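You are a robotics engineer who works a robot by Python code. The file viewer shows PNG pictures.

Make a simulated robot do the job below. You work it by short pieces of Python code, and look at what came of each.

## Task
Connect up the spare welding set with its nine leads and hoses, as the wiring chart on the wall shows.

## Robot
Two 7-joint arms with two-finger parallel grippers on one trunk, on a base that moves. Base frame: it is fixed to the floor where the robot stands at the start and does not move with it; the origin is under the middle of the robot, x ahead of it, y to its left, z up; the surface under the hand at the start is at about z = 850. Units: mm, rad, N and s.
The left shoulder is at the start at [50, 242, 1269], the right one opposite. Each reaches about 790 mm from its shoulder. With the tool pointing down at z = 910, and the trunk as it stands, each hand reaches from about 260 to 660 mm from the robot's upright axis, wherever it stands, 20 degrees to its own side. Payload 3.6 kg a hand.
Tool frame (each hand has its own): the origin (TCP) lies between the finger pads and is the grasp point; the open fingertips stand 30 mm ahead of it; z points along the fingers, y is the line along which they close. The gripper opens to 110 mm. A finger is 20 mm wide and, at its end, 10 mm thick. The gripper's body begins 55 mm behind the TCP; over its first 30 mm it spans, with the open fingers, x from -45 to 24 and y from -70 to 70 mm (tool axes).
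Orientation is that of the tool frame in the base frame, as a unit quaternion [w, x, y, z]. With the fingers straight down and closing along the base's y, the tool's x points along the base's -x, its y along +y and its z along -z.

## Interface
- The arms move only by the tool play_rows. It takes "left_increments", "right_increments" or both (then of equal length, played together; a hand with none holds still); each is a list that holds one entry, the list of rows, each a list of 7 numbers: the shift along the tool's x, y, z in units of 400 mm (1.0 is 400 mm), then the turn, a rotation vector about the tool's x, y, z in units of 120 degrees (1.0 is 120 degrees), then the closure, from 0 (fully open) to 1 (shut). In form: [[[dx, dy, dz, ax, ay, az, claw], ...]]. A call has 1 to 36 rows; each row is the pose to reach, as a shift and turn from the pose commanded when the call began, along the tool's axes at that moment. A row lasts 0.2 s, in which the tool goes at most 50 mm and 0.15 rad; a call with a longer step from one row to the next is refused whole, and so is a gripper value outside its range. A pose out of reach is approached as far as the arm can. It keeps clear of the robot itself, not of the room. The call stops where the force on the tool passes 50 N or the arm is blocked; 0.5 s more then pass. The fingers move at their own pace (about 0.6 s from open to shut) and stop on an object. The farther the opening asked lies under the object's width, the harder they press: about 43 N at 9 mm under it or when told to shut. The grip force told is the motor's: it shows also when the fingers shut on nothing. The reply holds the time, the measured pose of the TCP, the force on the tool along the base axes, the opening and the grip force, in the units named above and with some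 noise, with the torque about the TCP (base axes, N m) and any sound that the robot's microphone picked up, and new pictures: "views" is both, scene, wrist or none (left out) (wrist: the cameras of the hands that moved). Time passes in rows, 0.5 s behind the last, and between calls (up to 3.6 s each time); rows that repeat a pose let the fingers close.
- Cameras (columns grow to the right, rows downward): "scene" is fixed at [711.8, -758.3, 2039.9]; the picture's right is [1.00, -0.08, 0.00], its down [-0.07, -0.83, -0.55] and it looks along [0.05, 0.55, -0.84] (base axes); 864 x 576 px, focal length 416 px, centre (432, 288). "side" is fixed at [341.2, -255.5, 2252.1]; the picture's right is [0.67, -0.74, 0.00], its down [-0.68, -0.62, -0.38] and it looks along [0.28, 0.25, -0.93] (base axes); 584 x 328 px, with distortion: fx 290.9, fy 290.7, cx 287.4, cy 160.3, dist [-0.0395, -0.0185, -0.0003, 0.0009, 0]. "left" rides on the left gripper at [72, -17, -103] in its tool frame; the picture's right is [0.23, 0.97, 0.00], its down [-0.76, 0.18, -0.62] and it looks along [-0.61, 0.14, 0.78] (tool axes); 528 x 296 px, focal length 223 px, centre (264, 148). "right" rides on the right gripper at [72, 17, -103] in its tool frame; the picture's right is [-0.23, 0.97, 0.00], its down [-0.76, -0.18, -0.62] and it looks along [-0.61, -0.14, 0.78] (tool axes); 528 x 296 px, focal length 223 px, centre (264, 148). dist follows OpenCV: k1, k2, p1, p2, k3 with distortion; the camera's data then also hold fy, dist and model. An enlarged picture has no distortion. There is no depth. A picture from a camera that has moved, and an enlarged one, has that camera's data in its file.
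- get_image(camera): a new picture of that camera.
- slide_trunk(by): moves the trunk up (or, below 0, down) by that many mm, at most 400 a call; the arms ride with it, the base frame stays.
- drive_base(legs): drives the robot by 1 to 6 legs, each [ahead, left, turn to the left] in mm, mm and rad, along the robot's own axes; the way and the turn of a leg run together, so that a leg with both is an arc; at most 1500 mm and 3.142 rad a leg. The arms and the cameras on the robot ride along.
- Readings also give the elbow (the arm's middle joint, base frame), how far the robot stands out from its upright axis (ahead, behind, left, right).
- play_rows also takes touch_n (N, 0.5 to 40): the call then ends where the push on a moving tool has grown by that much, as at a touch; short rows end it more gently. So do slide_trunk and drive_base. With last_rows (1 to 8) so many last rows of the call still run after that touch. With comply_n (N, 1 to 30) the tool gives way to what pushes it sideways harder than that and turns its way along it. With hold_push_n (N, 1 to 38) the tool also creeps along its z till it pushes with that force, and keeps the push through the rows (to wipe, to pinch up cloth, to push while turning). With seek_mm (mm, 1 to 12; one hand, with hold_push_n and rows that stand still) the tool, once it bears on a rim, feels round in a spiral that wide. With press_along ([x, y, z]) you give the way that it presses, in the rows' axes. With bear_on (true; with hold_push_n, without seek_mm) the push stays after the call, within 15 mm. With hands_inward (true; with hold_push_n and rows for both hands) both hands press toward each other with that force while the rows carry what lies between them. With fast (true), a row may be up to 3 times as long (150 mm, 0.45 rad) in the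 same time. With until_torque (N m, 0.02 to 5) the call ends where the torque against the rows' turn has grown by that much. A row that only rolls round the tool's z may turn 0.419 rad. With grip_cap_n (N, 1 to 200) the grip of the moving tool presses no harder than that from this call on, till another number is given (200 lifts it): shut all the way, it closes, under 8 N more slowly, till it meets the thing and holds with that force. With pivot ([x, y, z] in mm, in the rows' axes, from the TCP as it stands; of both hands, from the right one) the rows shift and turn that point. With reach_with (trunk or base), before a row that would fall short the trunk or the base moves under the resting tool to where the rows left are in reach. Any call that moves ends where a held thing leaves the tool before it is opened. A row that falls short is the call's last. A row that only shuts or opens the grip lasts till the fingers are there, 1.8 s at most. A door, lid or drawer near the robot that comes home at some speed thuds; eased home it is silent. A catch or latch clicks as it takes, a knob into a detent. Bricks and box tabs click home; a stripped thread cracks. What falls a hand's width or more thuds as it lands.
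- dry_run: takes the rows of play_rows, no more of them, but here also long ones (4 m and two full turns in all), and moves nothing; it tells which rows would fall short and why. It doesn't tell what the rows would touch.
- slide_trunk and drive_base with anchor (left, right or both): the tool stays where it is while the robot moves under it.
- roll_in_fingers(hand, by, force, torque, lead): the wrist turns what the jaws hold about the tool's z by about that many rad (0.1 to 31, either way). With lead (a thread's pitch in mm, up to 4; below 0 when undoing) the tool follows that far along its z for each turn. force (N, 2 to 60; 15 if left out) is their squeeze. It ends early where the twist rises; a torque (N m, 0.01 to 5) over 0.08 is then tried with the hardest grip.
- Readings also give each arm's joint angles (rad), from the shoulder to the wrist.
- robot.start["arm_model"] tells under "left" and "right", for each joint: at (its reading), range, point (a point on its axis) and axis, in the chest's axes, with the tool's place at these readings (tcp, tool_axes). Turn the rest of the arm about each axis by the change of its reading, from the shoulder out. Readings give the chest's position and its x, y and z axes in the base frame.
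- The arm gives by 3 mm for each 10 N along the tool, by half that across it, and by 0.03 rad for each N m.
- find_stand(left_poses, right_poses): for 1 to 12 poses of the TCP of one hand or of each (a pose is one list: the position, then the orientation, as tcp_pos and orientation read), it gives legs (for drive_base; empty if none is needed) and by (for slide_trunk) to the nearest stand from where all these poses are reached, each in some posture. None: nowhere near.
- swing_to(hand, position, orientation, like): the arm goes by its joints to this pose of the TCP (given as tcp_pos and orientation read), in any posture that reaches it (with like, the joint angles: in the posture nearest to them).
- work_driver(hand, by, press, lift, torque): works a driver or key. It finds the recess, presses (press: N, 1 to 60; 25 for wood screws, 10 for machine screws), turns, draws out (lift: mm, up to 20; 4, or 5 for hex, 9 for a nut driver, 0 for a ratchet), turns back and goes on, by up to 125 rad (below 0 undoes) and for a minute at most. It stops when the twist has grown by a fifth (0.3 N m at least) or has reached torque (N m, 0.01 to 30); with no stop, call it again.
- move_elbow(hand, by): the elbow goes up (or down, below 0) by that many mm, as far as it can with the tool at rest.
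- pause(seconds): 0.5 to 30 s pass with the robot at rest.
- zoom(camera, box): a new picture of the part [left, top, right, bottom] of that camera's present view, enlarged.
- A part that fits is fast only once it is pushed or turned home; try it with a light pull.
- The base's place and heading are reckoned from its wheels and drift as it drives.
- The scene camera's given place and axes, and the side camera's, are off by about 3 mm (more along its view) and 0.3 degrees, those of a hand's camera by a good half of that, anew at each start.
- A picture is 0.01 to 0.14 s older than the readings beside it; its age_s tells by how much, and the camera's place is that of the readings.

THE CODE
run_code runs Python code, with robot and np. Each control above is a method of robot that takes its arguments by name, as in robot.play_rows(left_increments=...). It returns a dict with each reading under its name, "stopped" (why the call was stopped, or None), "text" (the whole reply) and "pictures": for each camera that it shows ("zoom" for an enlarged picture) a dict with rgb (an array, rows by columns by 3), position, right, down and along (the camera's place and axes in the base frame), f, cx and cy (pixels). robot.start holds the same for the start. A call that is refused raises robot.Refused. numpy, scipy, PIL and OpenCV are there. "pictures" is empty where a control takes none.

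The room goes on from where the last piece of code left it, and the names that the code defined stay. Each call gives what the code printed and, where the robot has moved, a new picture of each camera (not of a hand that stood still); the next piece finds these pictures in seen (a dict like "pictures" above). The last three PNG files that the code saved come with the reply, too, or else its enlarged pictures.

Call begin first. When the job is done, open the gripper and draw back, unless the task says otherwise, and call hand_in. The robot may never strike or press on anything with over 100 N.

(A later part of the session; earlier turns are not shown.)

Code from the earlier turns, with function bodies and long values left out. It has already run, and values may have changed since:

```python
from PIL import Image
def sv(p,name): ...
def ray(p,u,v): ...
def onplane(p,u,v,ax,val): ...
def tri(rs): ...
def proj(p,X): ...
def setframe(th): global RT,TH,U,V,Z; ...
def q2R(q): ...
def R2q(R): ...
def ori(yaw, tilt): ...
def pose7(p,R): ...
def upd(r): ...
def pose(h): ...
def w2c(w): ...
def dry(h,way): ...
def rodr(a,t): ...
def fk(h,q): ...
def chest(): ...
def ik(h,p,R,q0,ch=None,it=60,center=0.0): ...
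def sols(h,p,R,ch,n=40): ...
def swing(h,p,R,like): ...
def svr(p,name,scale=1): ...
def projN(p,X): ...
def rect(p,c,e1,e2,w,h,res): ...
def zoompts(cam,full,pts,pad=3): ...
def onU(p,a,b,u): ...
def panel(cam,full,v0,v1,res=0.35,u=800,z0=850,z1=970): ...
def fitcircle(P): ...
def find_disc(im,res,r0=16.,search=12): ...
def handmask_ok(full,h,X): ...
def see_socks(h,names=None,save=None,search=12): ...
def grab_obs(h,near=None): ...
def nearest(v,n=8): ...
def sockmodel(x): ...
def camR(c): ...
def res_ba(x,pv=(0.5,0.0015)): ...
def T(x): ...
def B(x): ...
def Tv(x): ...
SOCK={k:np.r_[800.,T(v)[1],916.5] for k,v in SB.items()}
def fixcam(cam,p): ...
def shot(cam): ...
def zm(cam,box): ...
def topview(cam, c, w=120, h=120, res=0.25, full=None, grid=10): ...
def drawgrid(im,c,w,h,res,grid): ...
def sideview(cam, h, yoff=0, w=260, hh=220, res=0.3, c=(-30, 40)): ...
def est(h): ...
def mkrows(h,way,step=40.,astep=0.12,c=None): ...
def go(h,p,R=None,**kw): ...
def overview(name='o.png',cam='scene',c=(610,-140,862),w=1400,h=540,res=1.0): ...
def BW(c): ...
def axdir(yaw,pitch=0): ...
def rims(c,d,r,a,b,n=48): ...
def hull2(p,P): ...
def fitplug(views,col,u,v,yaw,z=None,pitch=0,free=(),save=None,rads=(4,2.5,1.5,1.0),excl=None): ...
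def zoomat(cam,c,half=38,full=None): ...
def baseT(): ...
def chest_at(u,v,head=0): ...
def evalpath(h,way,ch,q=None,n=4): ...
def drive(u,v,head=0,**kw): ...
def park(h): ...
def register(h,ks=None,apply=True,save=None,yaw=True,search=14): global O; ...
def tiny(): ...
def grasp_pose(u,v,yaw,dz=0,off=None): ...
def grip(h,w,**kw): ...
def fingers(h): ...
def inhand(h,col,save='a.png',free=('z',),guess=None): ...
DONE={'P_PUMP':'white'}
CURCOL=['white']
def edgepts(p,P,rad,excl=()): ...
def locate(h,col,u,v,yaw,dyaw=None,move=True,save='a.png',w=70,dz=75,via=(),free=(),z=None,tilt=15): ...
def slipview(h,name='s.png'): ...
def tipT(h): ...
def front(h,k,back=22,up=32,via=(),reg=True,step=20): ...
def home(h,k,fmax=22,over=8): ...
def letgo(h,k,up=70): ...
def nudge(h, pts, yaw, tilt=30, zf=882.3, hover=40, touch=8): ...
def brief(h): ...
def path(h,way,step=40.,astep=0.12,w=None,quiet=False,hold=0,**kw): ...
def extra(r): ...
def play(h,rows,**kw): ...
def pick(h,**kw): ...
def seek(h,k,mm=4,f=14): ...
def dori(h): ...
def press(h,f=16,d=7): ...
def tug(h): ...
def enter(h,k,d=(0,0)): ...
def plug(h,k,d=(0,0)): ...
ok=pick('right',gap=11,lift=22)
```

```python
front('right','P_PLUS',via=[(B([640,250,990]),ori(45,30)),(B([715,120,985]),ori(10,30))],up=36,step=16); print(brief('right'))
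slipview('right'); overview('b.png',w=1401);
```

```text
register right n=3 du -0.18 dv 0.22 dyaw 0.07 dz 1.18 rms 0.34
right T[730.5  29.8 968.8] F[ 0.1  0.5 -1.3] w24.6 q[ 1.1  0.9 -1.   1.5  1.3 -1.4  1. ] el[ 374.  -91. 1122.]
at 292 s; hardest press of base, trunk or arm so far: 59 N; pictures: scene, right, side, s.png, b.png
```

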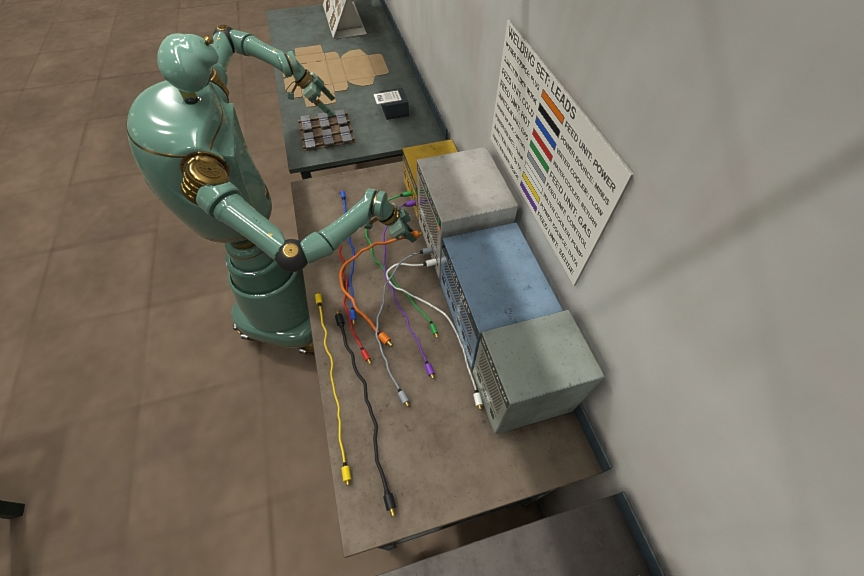

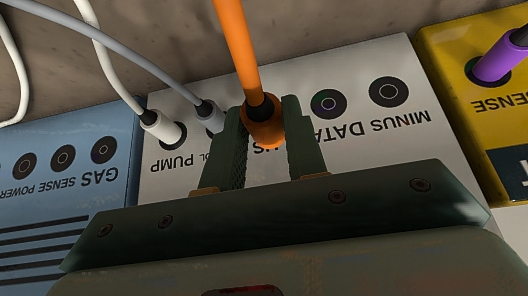

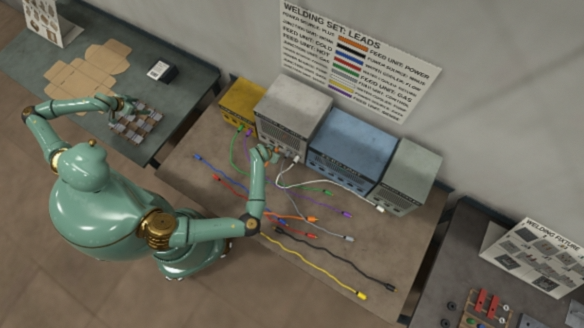

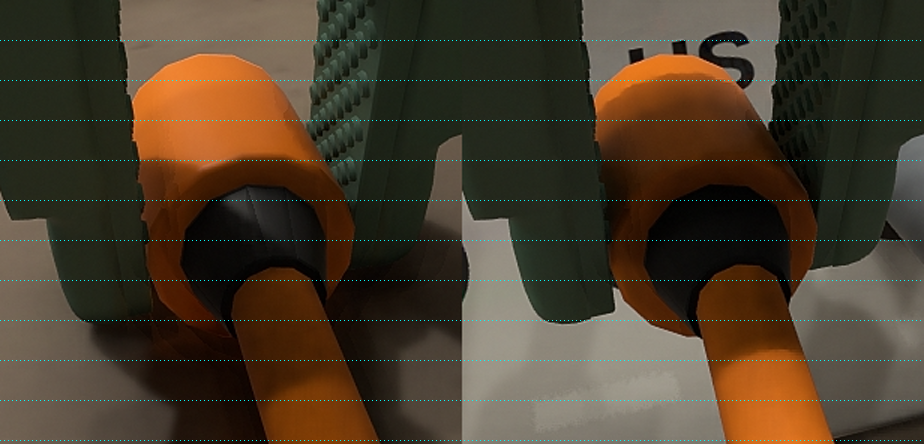

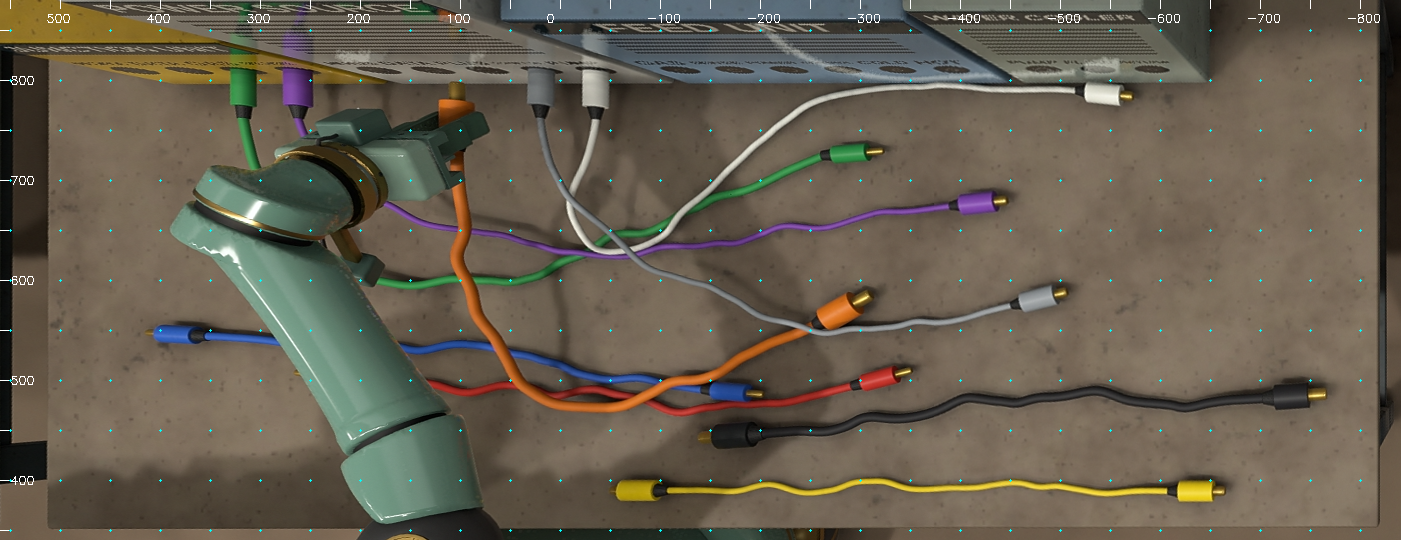

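```python
print(plug('right','P_PLUS'))
svr(zoomat('right',SOCK['P_PLUS']-[15,20,0],70),'a.png',2)
```

```text
before [-4.3 -0.5 -0.7] [ 0.  -0.2  0.1]
right T[758.6  31.4 934.7] F[ 1.  -1.1  1.1] w24.6 q[ 1.1  0.8 -1.   1.3  1.3 -1.3  0.9] el[ 389.  -67. 1108.] err 13.0mm 0.2deg stopped in row 10 (right hand): TOUCH
depth 6.1 of 18 [6.1 0.8 1.7]
right T[767.   31.  934.5] F[-9.2 -2.1  3.4] w24.6 q[ 1.1  0.7 -1.   1.3  1.3 -1.3  0.8] el[ 400.  -54. 1106.] err 11.5mm 0.5deg heard: snap | stopped in row 25 (right hand): TOUCH
depth 14.4 of 18
right T[766.8  31.  934.1] F[ 2.6 -3.5  1.2] w24.6 q[ 1.1  0.7 -1.   1.3  1.3 -1.3  0.8] el[ 394.  -57. 1106.] err 4.1mm 0.5deg 
right T[766.8  30.9 934. ] F[ 5.9 -3.1  1.2] w24.6 q[ 1.1  0.7 -1.   1.3  1.3 -1.3  0.8] el[ 394.  -57. 1106.] err 5.3mm 0.5deg 
pull 5.9 N, depth 14.3 (pushed 14.4)
right T[767.3  30.7 934. ] F[ 0.7 -0.4 -0.3] w33.7 q[ 1.1  0.7 -1.   1.3  1.3 -1.3  0.8] el[ 397.  -58. 1109.] 
True
at 311 s; hardest press of base, trunk or arm so far: 59 N; pictures: scene, right, side, a.png
```

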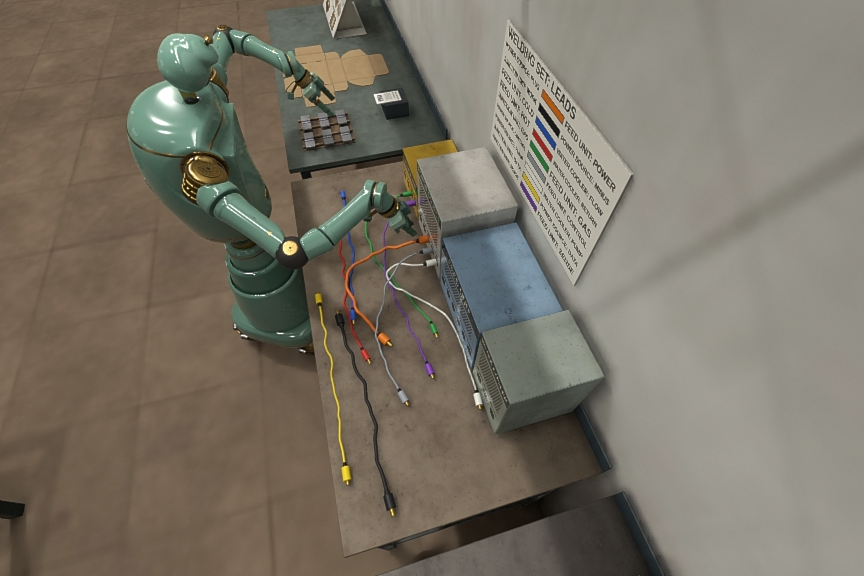

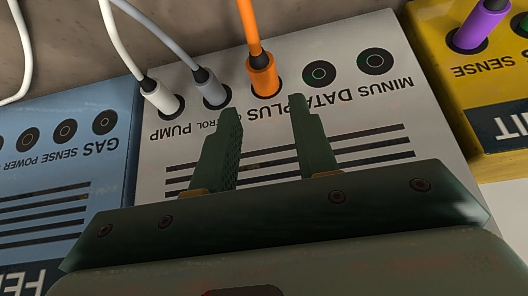

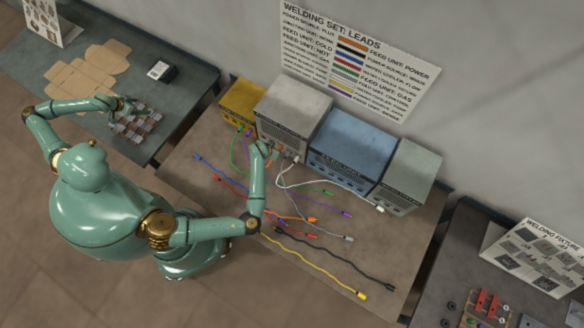

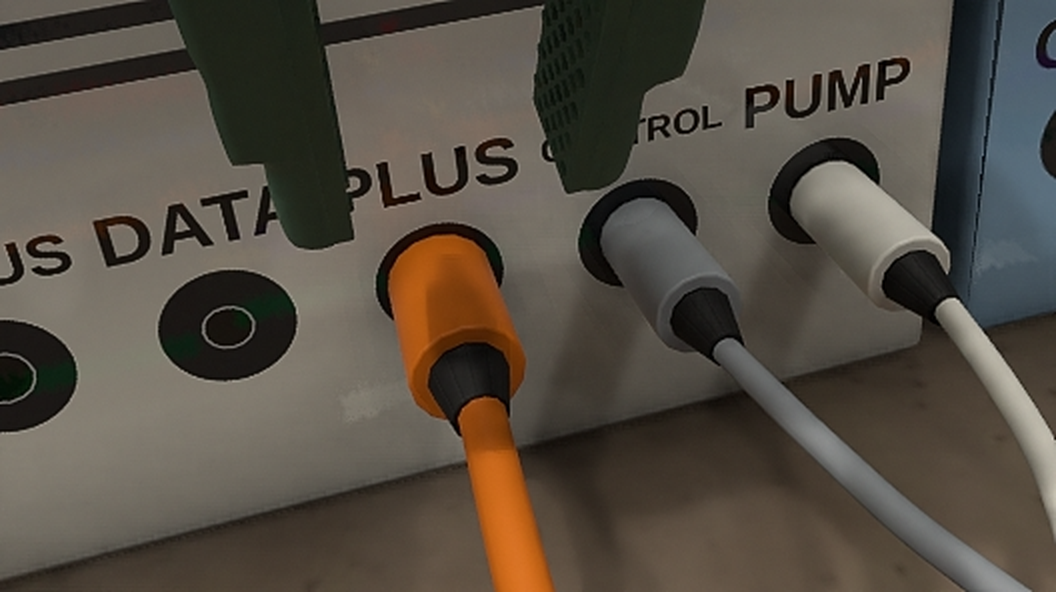

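```python
go('right',B([690,170,1010]),ori(-10,35),w=100,quiet=True)
sv(zoomat('scene',SOCK['P_PLUS']-[15,20,0],70),'a.png')
go('right',B([720,130,1000]),ori(-45,25),w=100)
svr(zoomat('right',SOCK['P_PLUS']-[15,20,0],50),'b.png',2)
vw=zoomat('right',SOCK['P_PLUS']-[17,0,0],36);CURCOL[0]='orange'
print(fitplug([vw],'orange',783,SOCK['P_PLUS'][1],0,z=916.5,save='c.png'))
```

```text
right T[721.1 129.8 998.2] F[-0.1 -0.8 -0.2] w99.6 q[ 1.2  0.5 -1.1  1.5  1.5 -2.2  2.3] el[ 449.    1. 1125.] err 2.1mm 0.2deg 
(array([783.396,  30.422, 916.48 ,  -0.453,  -0.   ,  12.876,  33.995]), 0.468305092770115)
at 314 s; hardest press of base, trunk or arm so far: 59 N; pictures: scene, right, side, a.png, b.png, c.png
```

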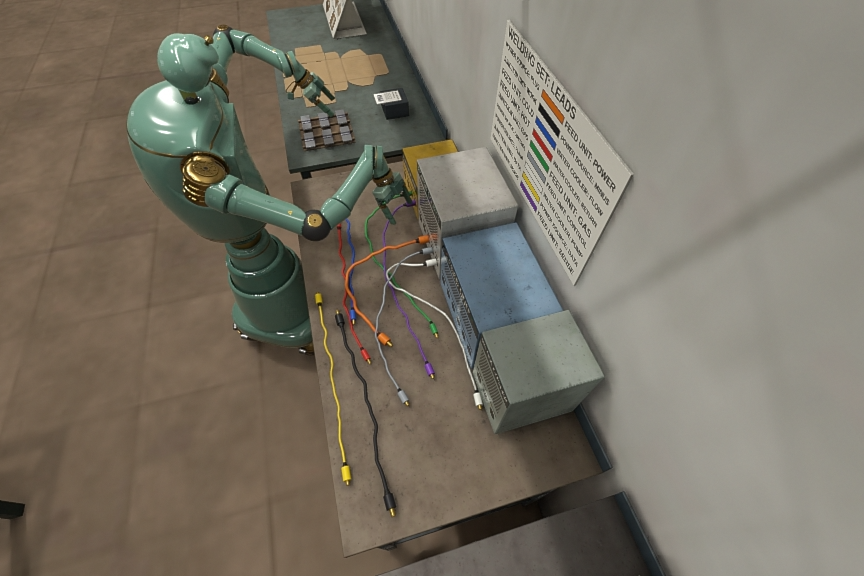

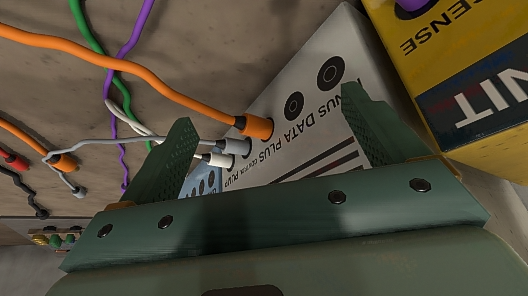

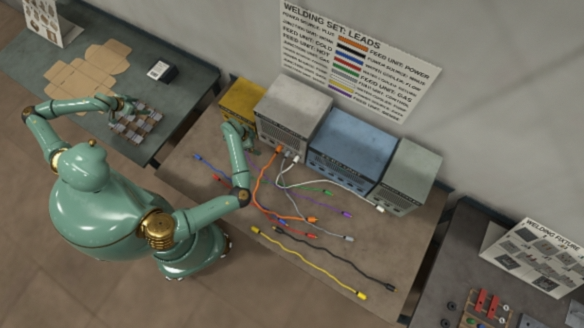

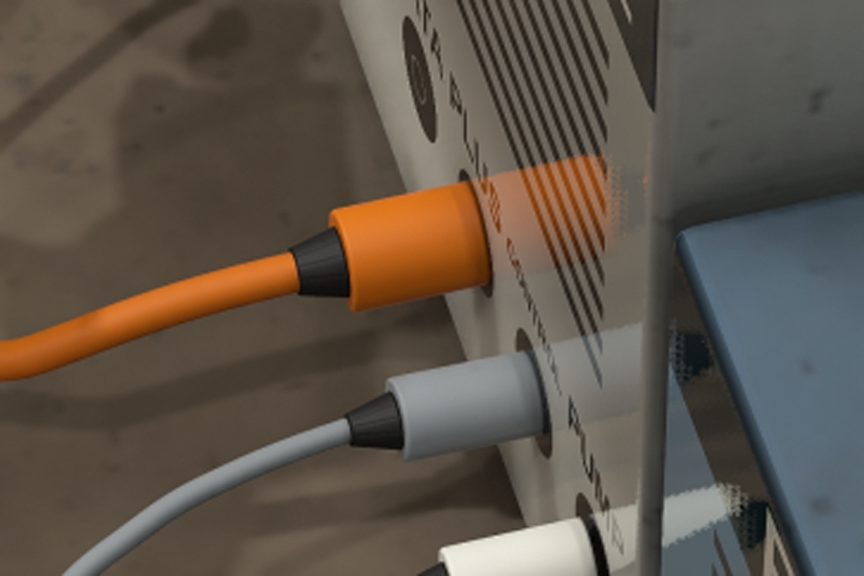

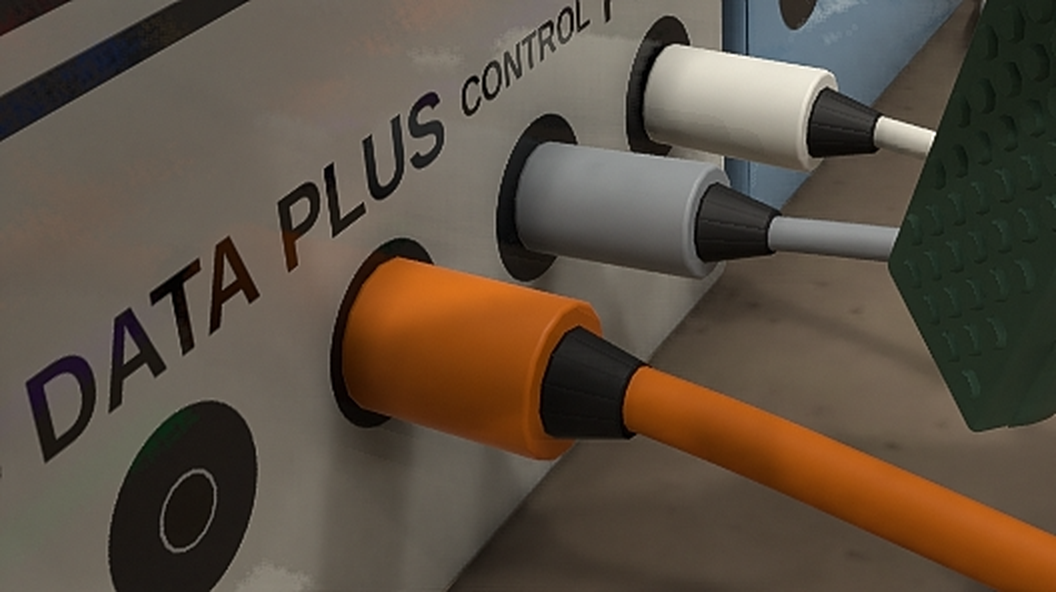

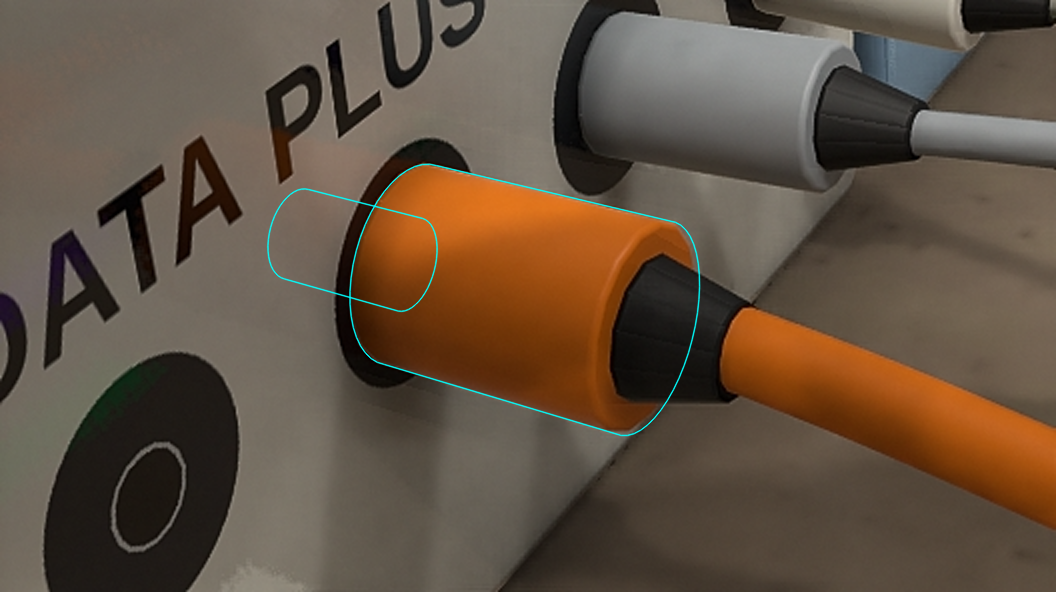

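```python
park('right'); 
drive(125,-470)
go('left',B([660,-330,1000]),ori(0,35),w=100,quiet=True)
register('left',[n for n in nearest(-330,8) if n not in DONE],search=20)
register('left',[n for n in nearest(-330,8) if n not in DONE])
go('left',B([720,-330,1020]),ori(0,10),w=110,quiet=True)
im,_=topview('left',[735,-370,857],460,150,0.4,grid=20); Image.fromarray(im).save('a.png')
print(brief('left'),brief('right'))
```

```text
base [ 124.  -479.1    0. ] -0.83  
register left n=6 du 1.22 dv -11.52 dyaw -0.34 dz 0.99 rms 0.43
register left n=6 du -0.02 dv 0.02 dyaw -0.01 dz 0.99 rms 0.28
left T[ 720.3 -330.2 1020.3] F[ 0.1 -1.1  1. ] w110.0 q[ 1.7  0.4 -1.7  1.3  2.  -1.6  1.4] el[ 480. -129. 1244.] right T[ 565.7 -802.2 1059.9] F[-0.1  0.2  0.2] w99.6 q[ 0.9  1.4 -0.8  2.3  1.5 -1.4  1.1] el[  243. -1014.  1191.]
at 324 s; hardest press of base, trunk or arm so far: 59 N; pictures: scene, right, left, side, a.png
```

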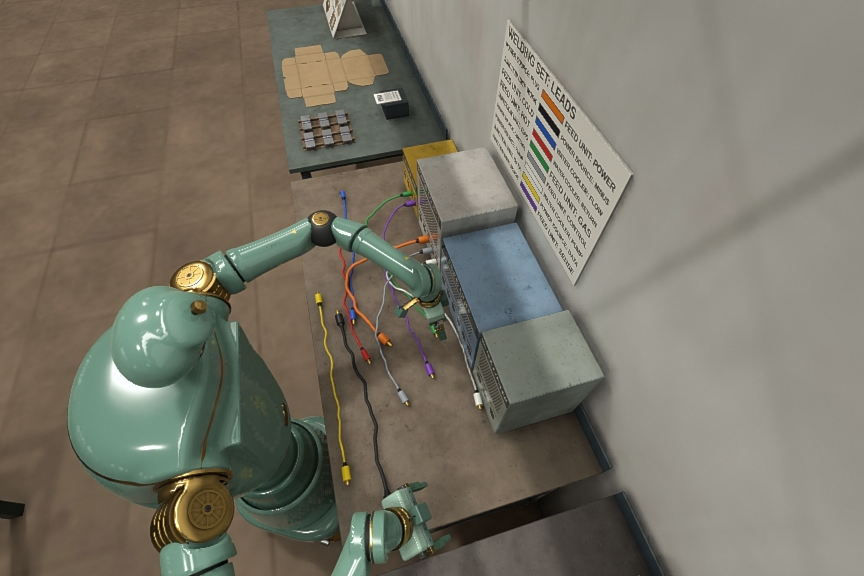

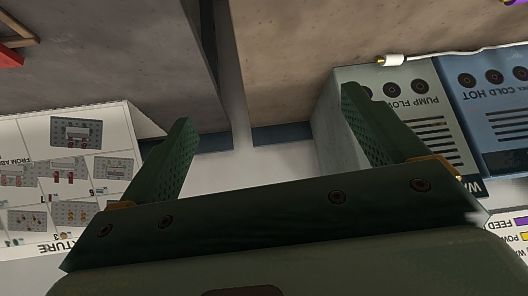

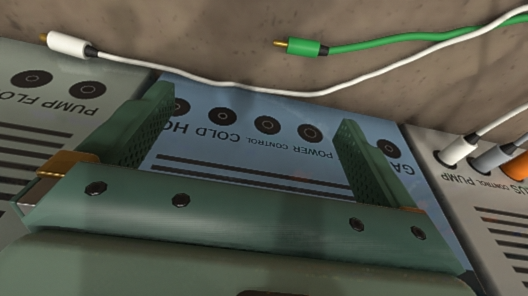

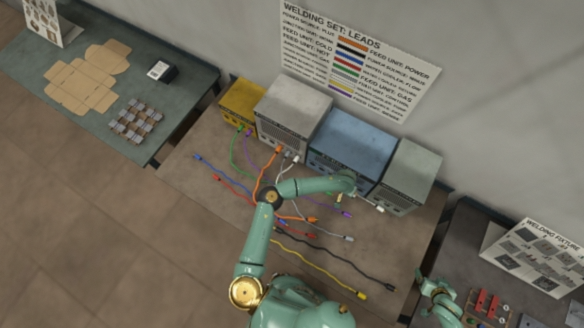

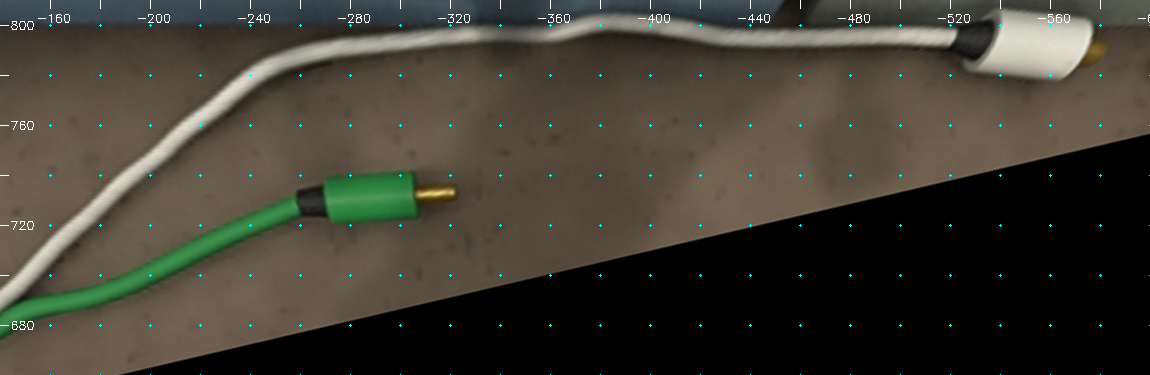

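```python
go('left',B([740,-205,960]),ori(0,30),w=0,quiet=True)
print(nudge('left',[(777,-205),(770,-260),(766,-400),(760,-470),(735,-490)],0,hover=45))
go('left',B([690,-480,1000]),ori(-30,15),w=100,quiet=True)
im,_=topview('left',[735,-520,860],220,150,0.25,grid=10); Image.fromarray(im).save('a.png')
overview('b.png',w=1401);
```

```text
True
at 348 s; hardest press of base, trunk or arm so far: 59 N; pictures: scene, left, side, a.png, b.png
```

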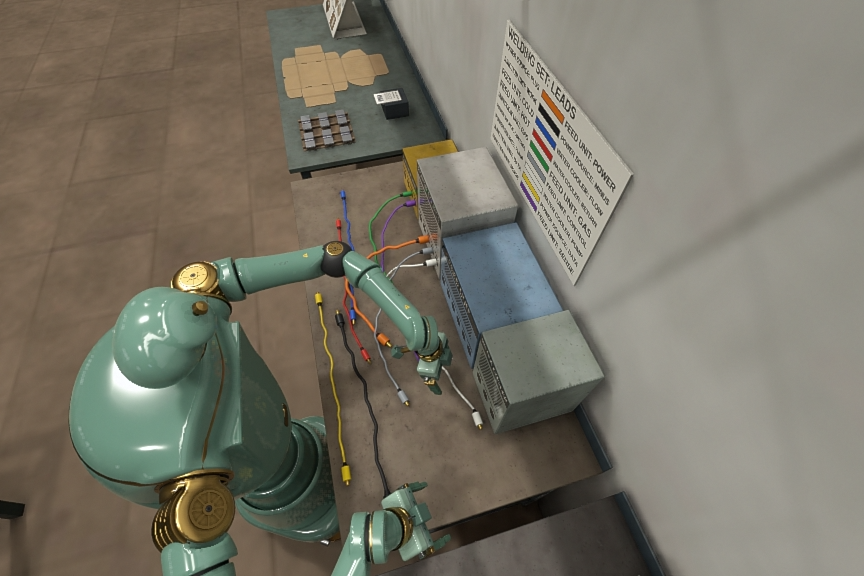

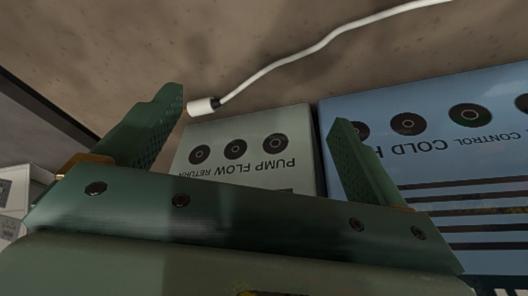

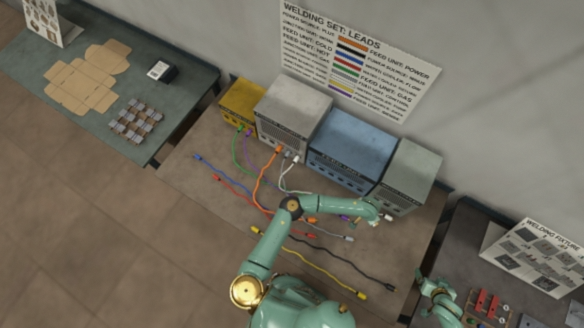

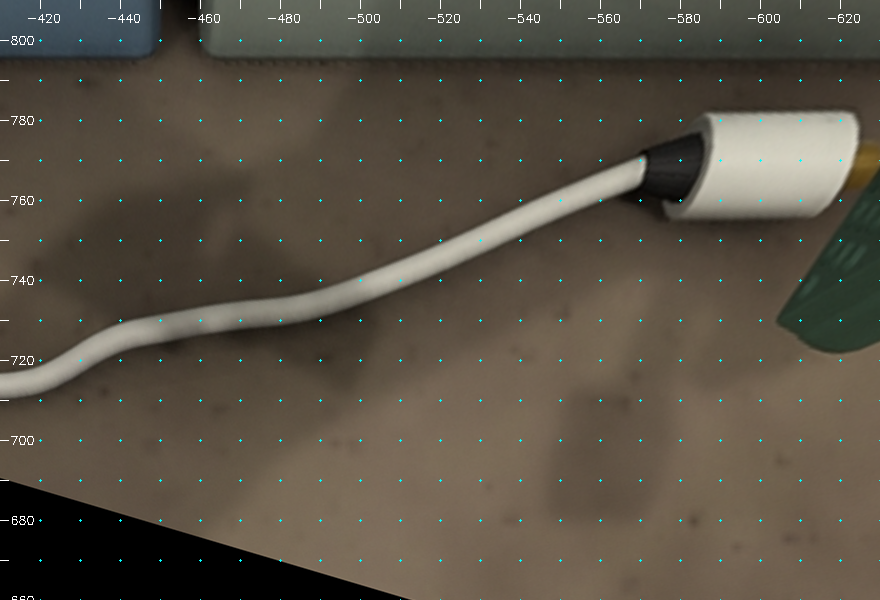

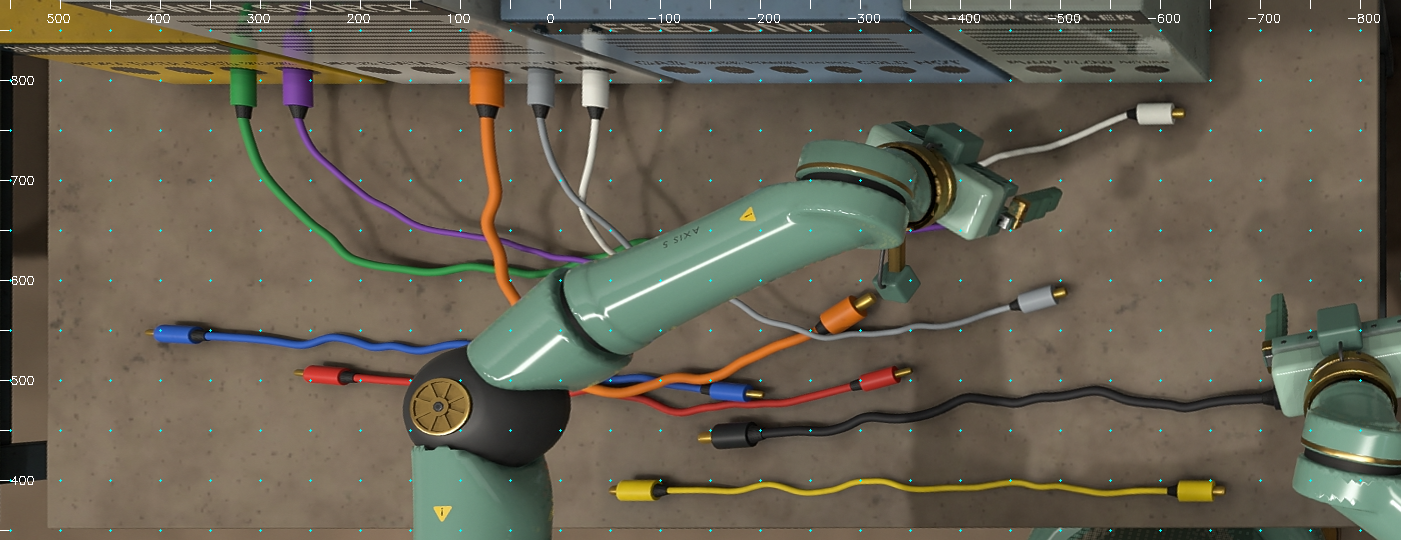

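```python
park('left'); drive(125,-590)
go('left',B([680,-480,990]),ori(-10,35),w=100,quiet=True)
register('left',[n for n in nearest(-500,7) if n not in DONE],search=20)
go('left',B([740,-553,960]),ori(0,30),w=0,quiet=True)
print(nudge('left',[(778,-553),(722,-556)],0,hover=45))
go('left',B([690,-550,990]),ori(-30,15),w=100,quiet=True)
im,_=topview('left',[735,-570,862],220,150,0.25,grid=10); Image.fromarray(im).save('a.png')
```

```text
base [ 123.8 -586.9    0. ] -0.95  
register left n=6 du -0.56 dv -2.35 dyaw 0.02 dz -0.29 rms 0.13
True
at 365 s; hardest press of base, trunk or arm so far: 59 N; pictures: scene, right, left, side, a.png
```

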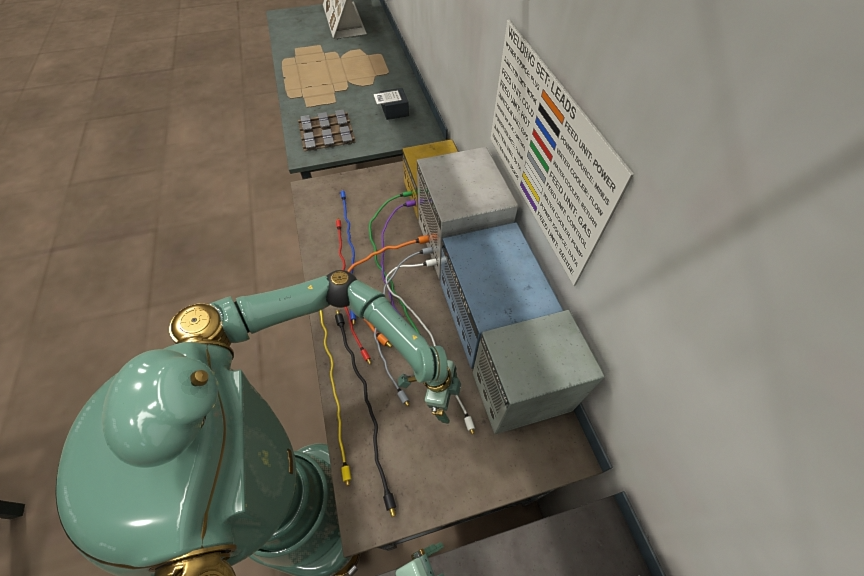

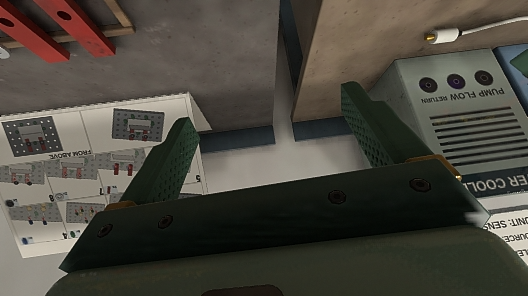

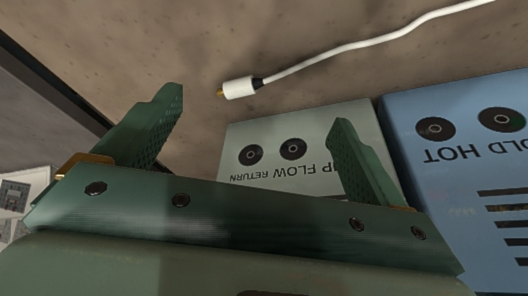

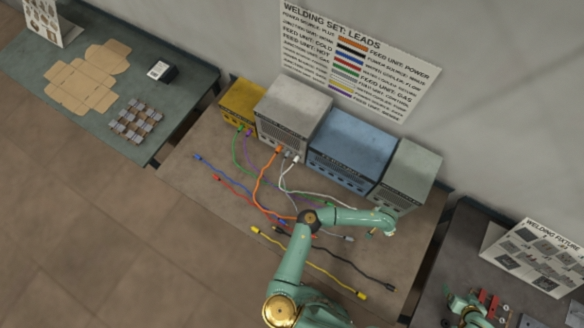

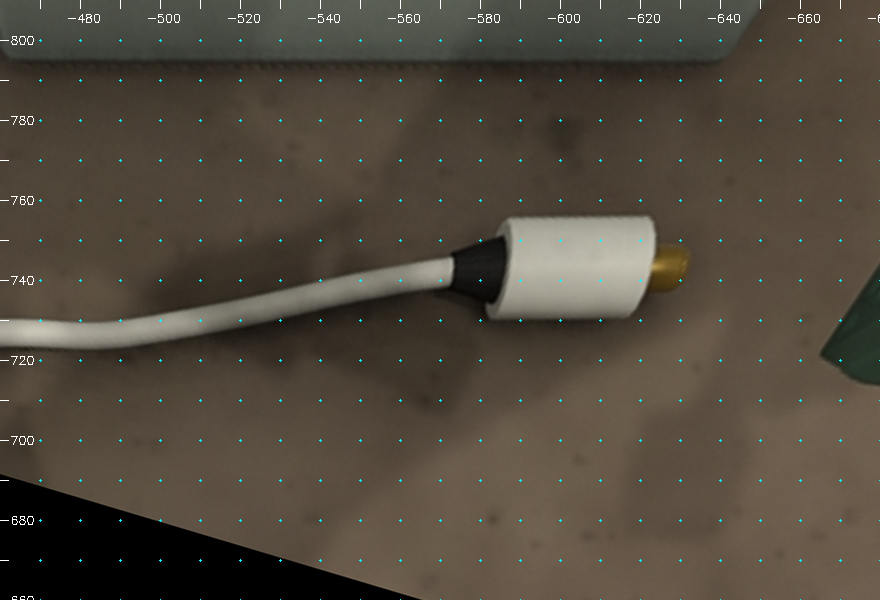

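```python
x=locate('left','white',743,-602,-90,move=False)
p,Rg=grasp_pose(x[0],x[1],-60,0); dry('left',[(p+Z*42,Rg),(p,Rg)])
print([T(p+Rg@[a,b,c]).round(0) for a in(-20,24) for b in (70,-70) for c in(-55,-100)])
ok=pick('left',gyaw=-60,gap=12,lift=40)
if ok: slipview('left')
```

```text
plug white [ 741.9 -601.   863.   -89.5    0. ] rms 0.41
4 every row is in reach
[array([ 791., -546.,  940.]), array([ 780., -526.,  979.]), array([ 670., -616.,  940.]), array([ 658., -596.,  979.]), array([ 772., -513.,  918.]), array([ 761., -493.,  957.]), array([ 651., -583.,  918.]), array([ 639., -563.,  957.])]
left T[ 736.  -588.5  881.4] F[0.1 0.1 0.6] w43.2 q[ 1.2  0.2 -1.4  1.   1.6 -1.1 -0. ] el[ 471. -323. 1100.] err 3.7mm 0.2deg stopped in row 9 (left hand): TOUCH
left T[ 734.5 -590.3  882.7] F[-1.2  0.8  2.1] w19.5 q[ 1.2  0.2 -1.4  1.   1.6 -1.1 -0. ] el[ 471. -322. 1103.] 
touch z 881.4 tip [ 41.9   0.  -18.7]
at 374 s; hardest press of base, trunk or arm so far: 59 N; pictures: scene, left, side, a.png, s.png
```

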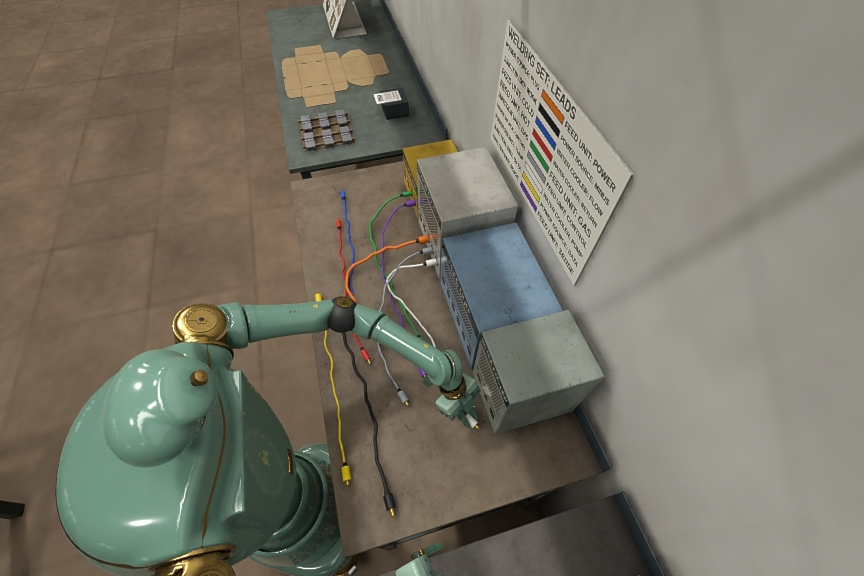

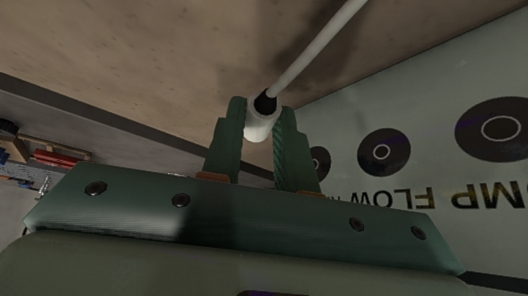

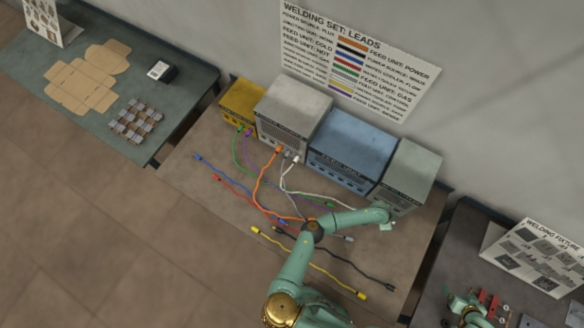

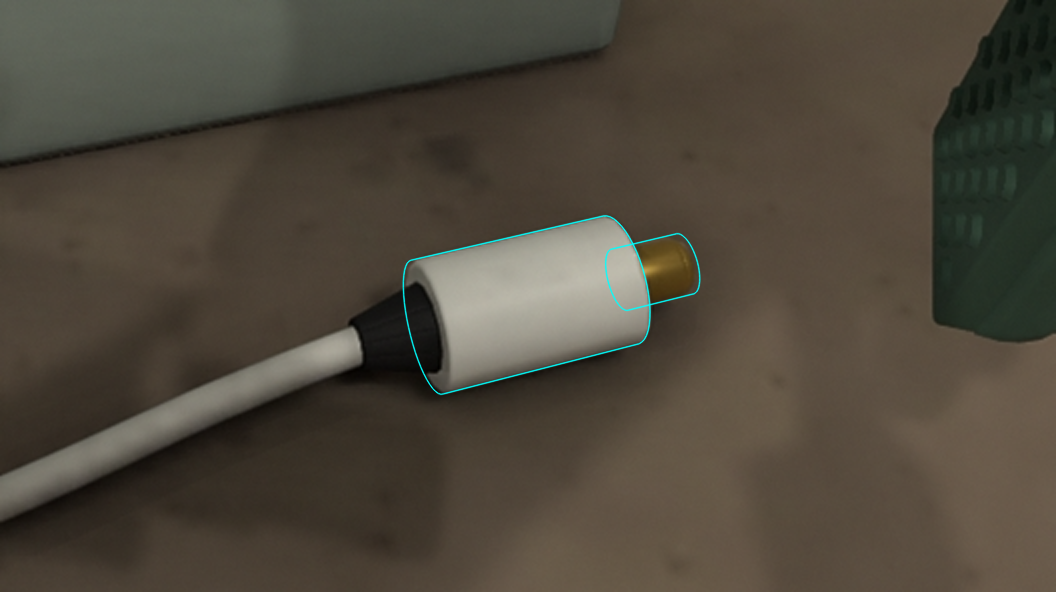

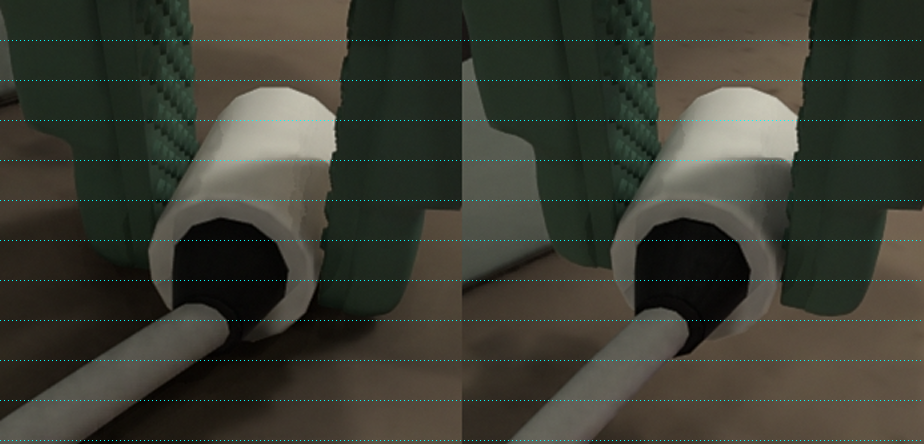

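```python
front('left','C_PUMP',via=[(B([720,-620,1020]),ori(-60,30)),(B([640,-620,1030]),ori(-40,30)),(B([660,-560,1000]),ori(-10,30))],up=36,step=16); print(brief('left'))
slipview('left'); overview('b.png',w=1401,cam='side');
```

```text
register left n=6 du 1.88 dv 2.64 dyaw -0.07 dz 1.02 rms 0.42
left T[ 734.8 -506.2  971.6] F[-0.5 -0.8 -0.9] w19.5 q[ 1.5  0.4 -1.6  1.4  1.3 -1.5  1.6] el[ 479. -265. 1166.]
at 380 s; hardest press of base, trunk or arm so far: 59 N; pictures: scene, left, side, s.png, b.png
```

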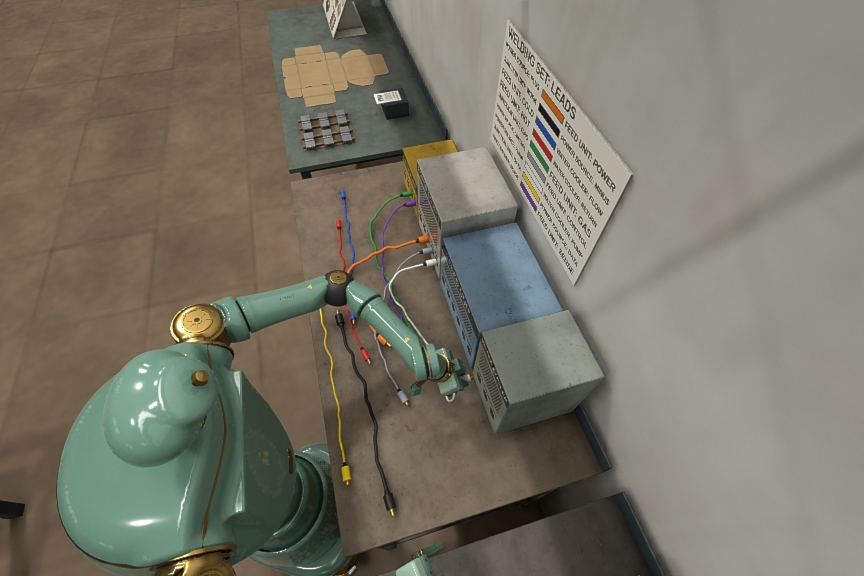

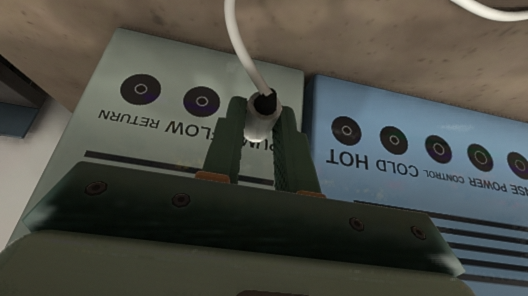

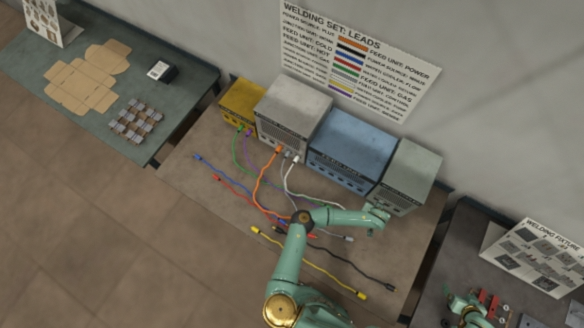

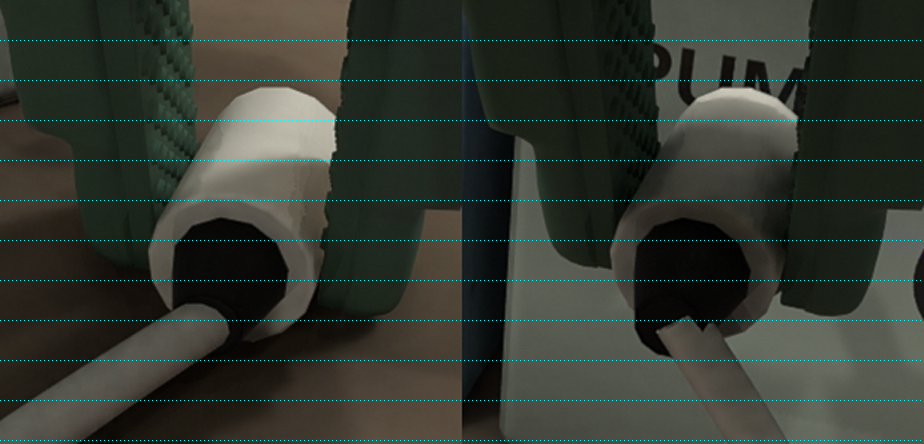

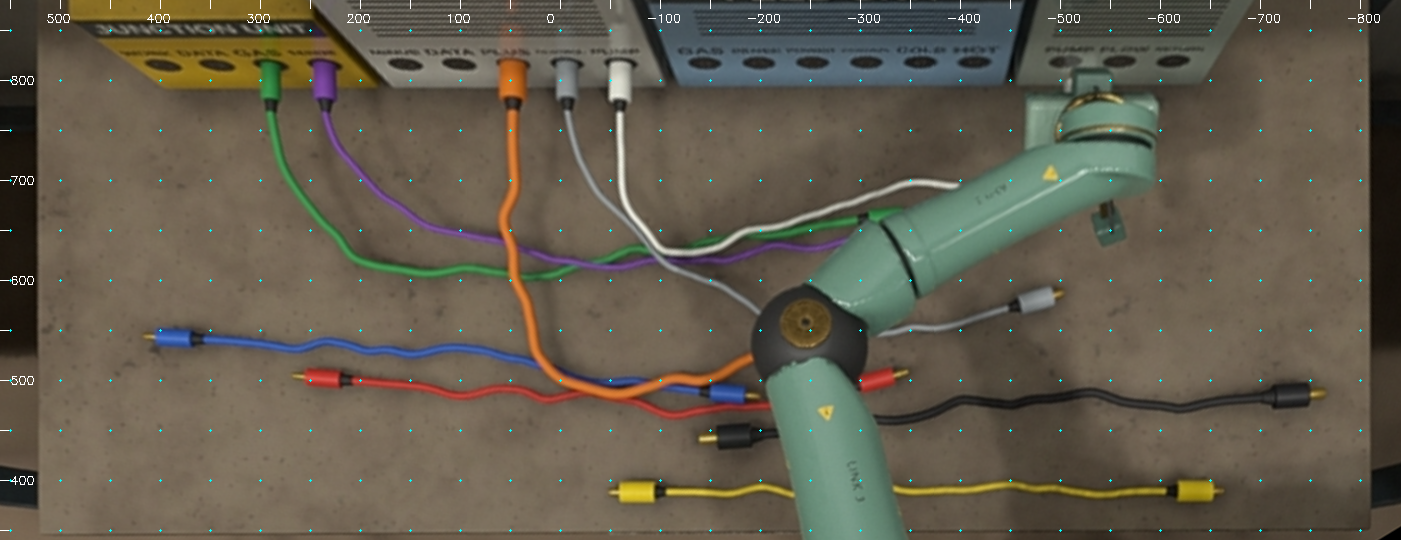

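```python
print(plug('left','C_PUMP'))
svr(zoomat('left',SOCK['C_PUMP']-[15,0,0],70),'a.png',2)
```

```text
before [-5.5 -1.6 -1.4] [-0.  -0.4 -0.2]
left T[ 756.2 -503.2  933.5] F[-2.8  0.4 -0.9] w19.5 q[ 1.4  0.3 -1.5  1.3  1.3 -1.4  1.5] el[ 477. -285. 1146.] err 15.1mm 0.4deg stopped in row 6 (left hand): TOUCH
depth -2.0 of 12 [-2.  -0.8 -2. ]
before [-4.2  0.9  0.6]
left T[ 768.2 -501.7  937.9] F[-5.2  1.8  4. ] w19.7 q[ 1.4  0.3 -1.5  1.2  1.3 -1.4  1.4] el[ 482. -294. 1148.] the left tool went since the first touch: [8.5, 1.7, 1.5] | heard: snap | stopped in row 4 (left hand): it sank and bears again, or is held from two sides; the commanded pose is now the measured one
depth 9.5 [9.5 0.4 1.3]
left T[ 768.5 -501.9  938.2] F[-22.3   2.2   2.9] w19.7 q[ 1.4  0.3 -1.5  1.1  1.3 -1.4  1.4] el[ 479. -298. 1147.] err 6.7mm 0.6deg 
depth 9.6 [ 0.1  2.3 -0.1]
pull 6.1 N, depth 9.5 (pushed 9.6)
left T[ 768.8 -500.9  936.4] F[-0.   0.5 -0.4] w29.3 q[ 1.4  0.3 -1.5  1.2  1.3 -1.4  1.4] el[ 483. -291. 1150.] 
True
at 399 s; hardest press of base, trunk or arm so far: 59 N; pictures: scene, left, side, a.png
```

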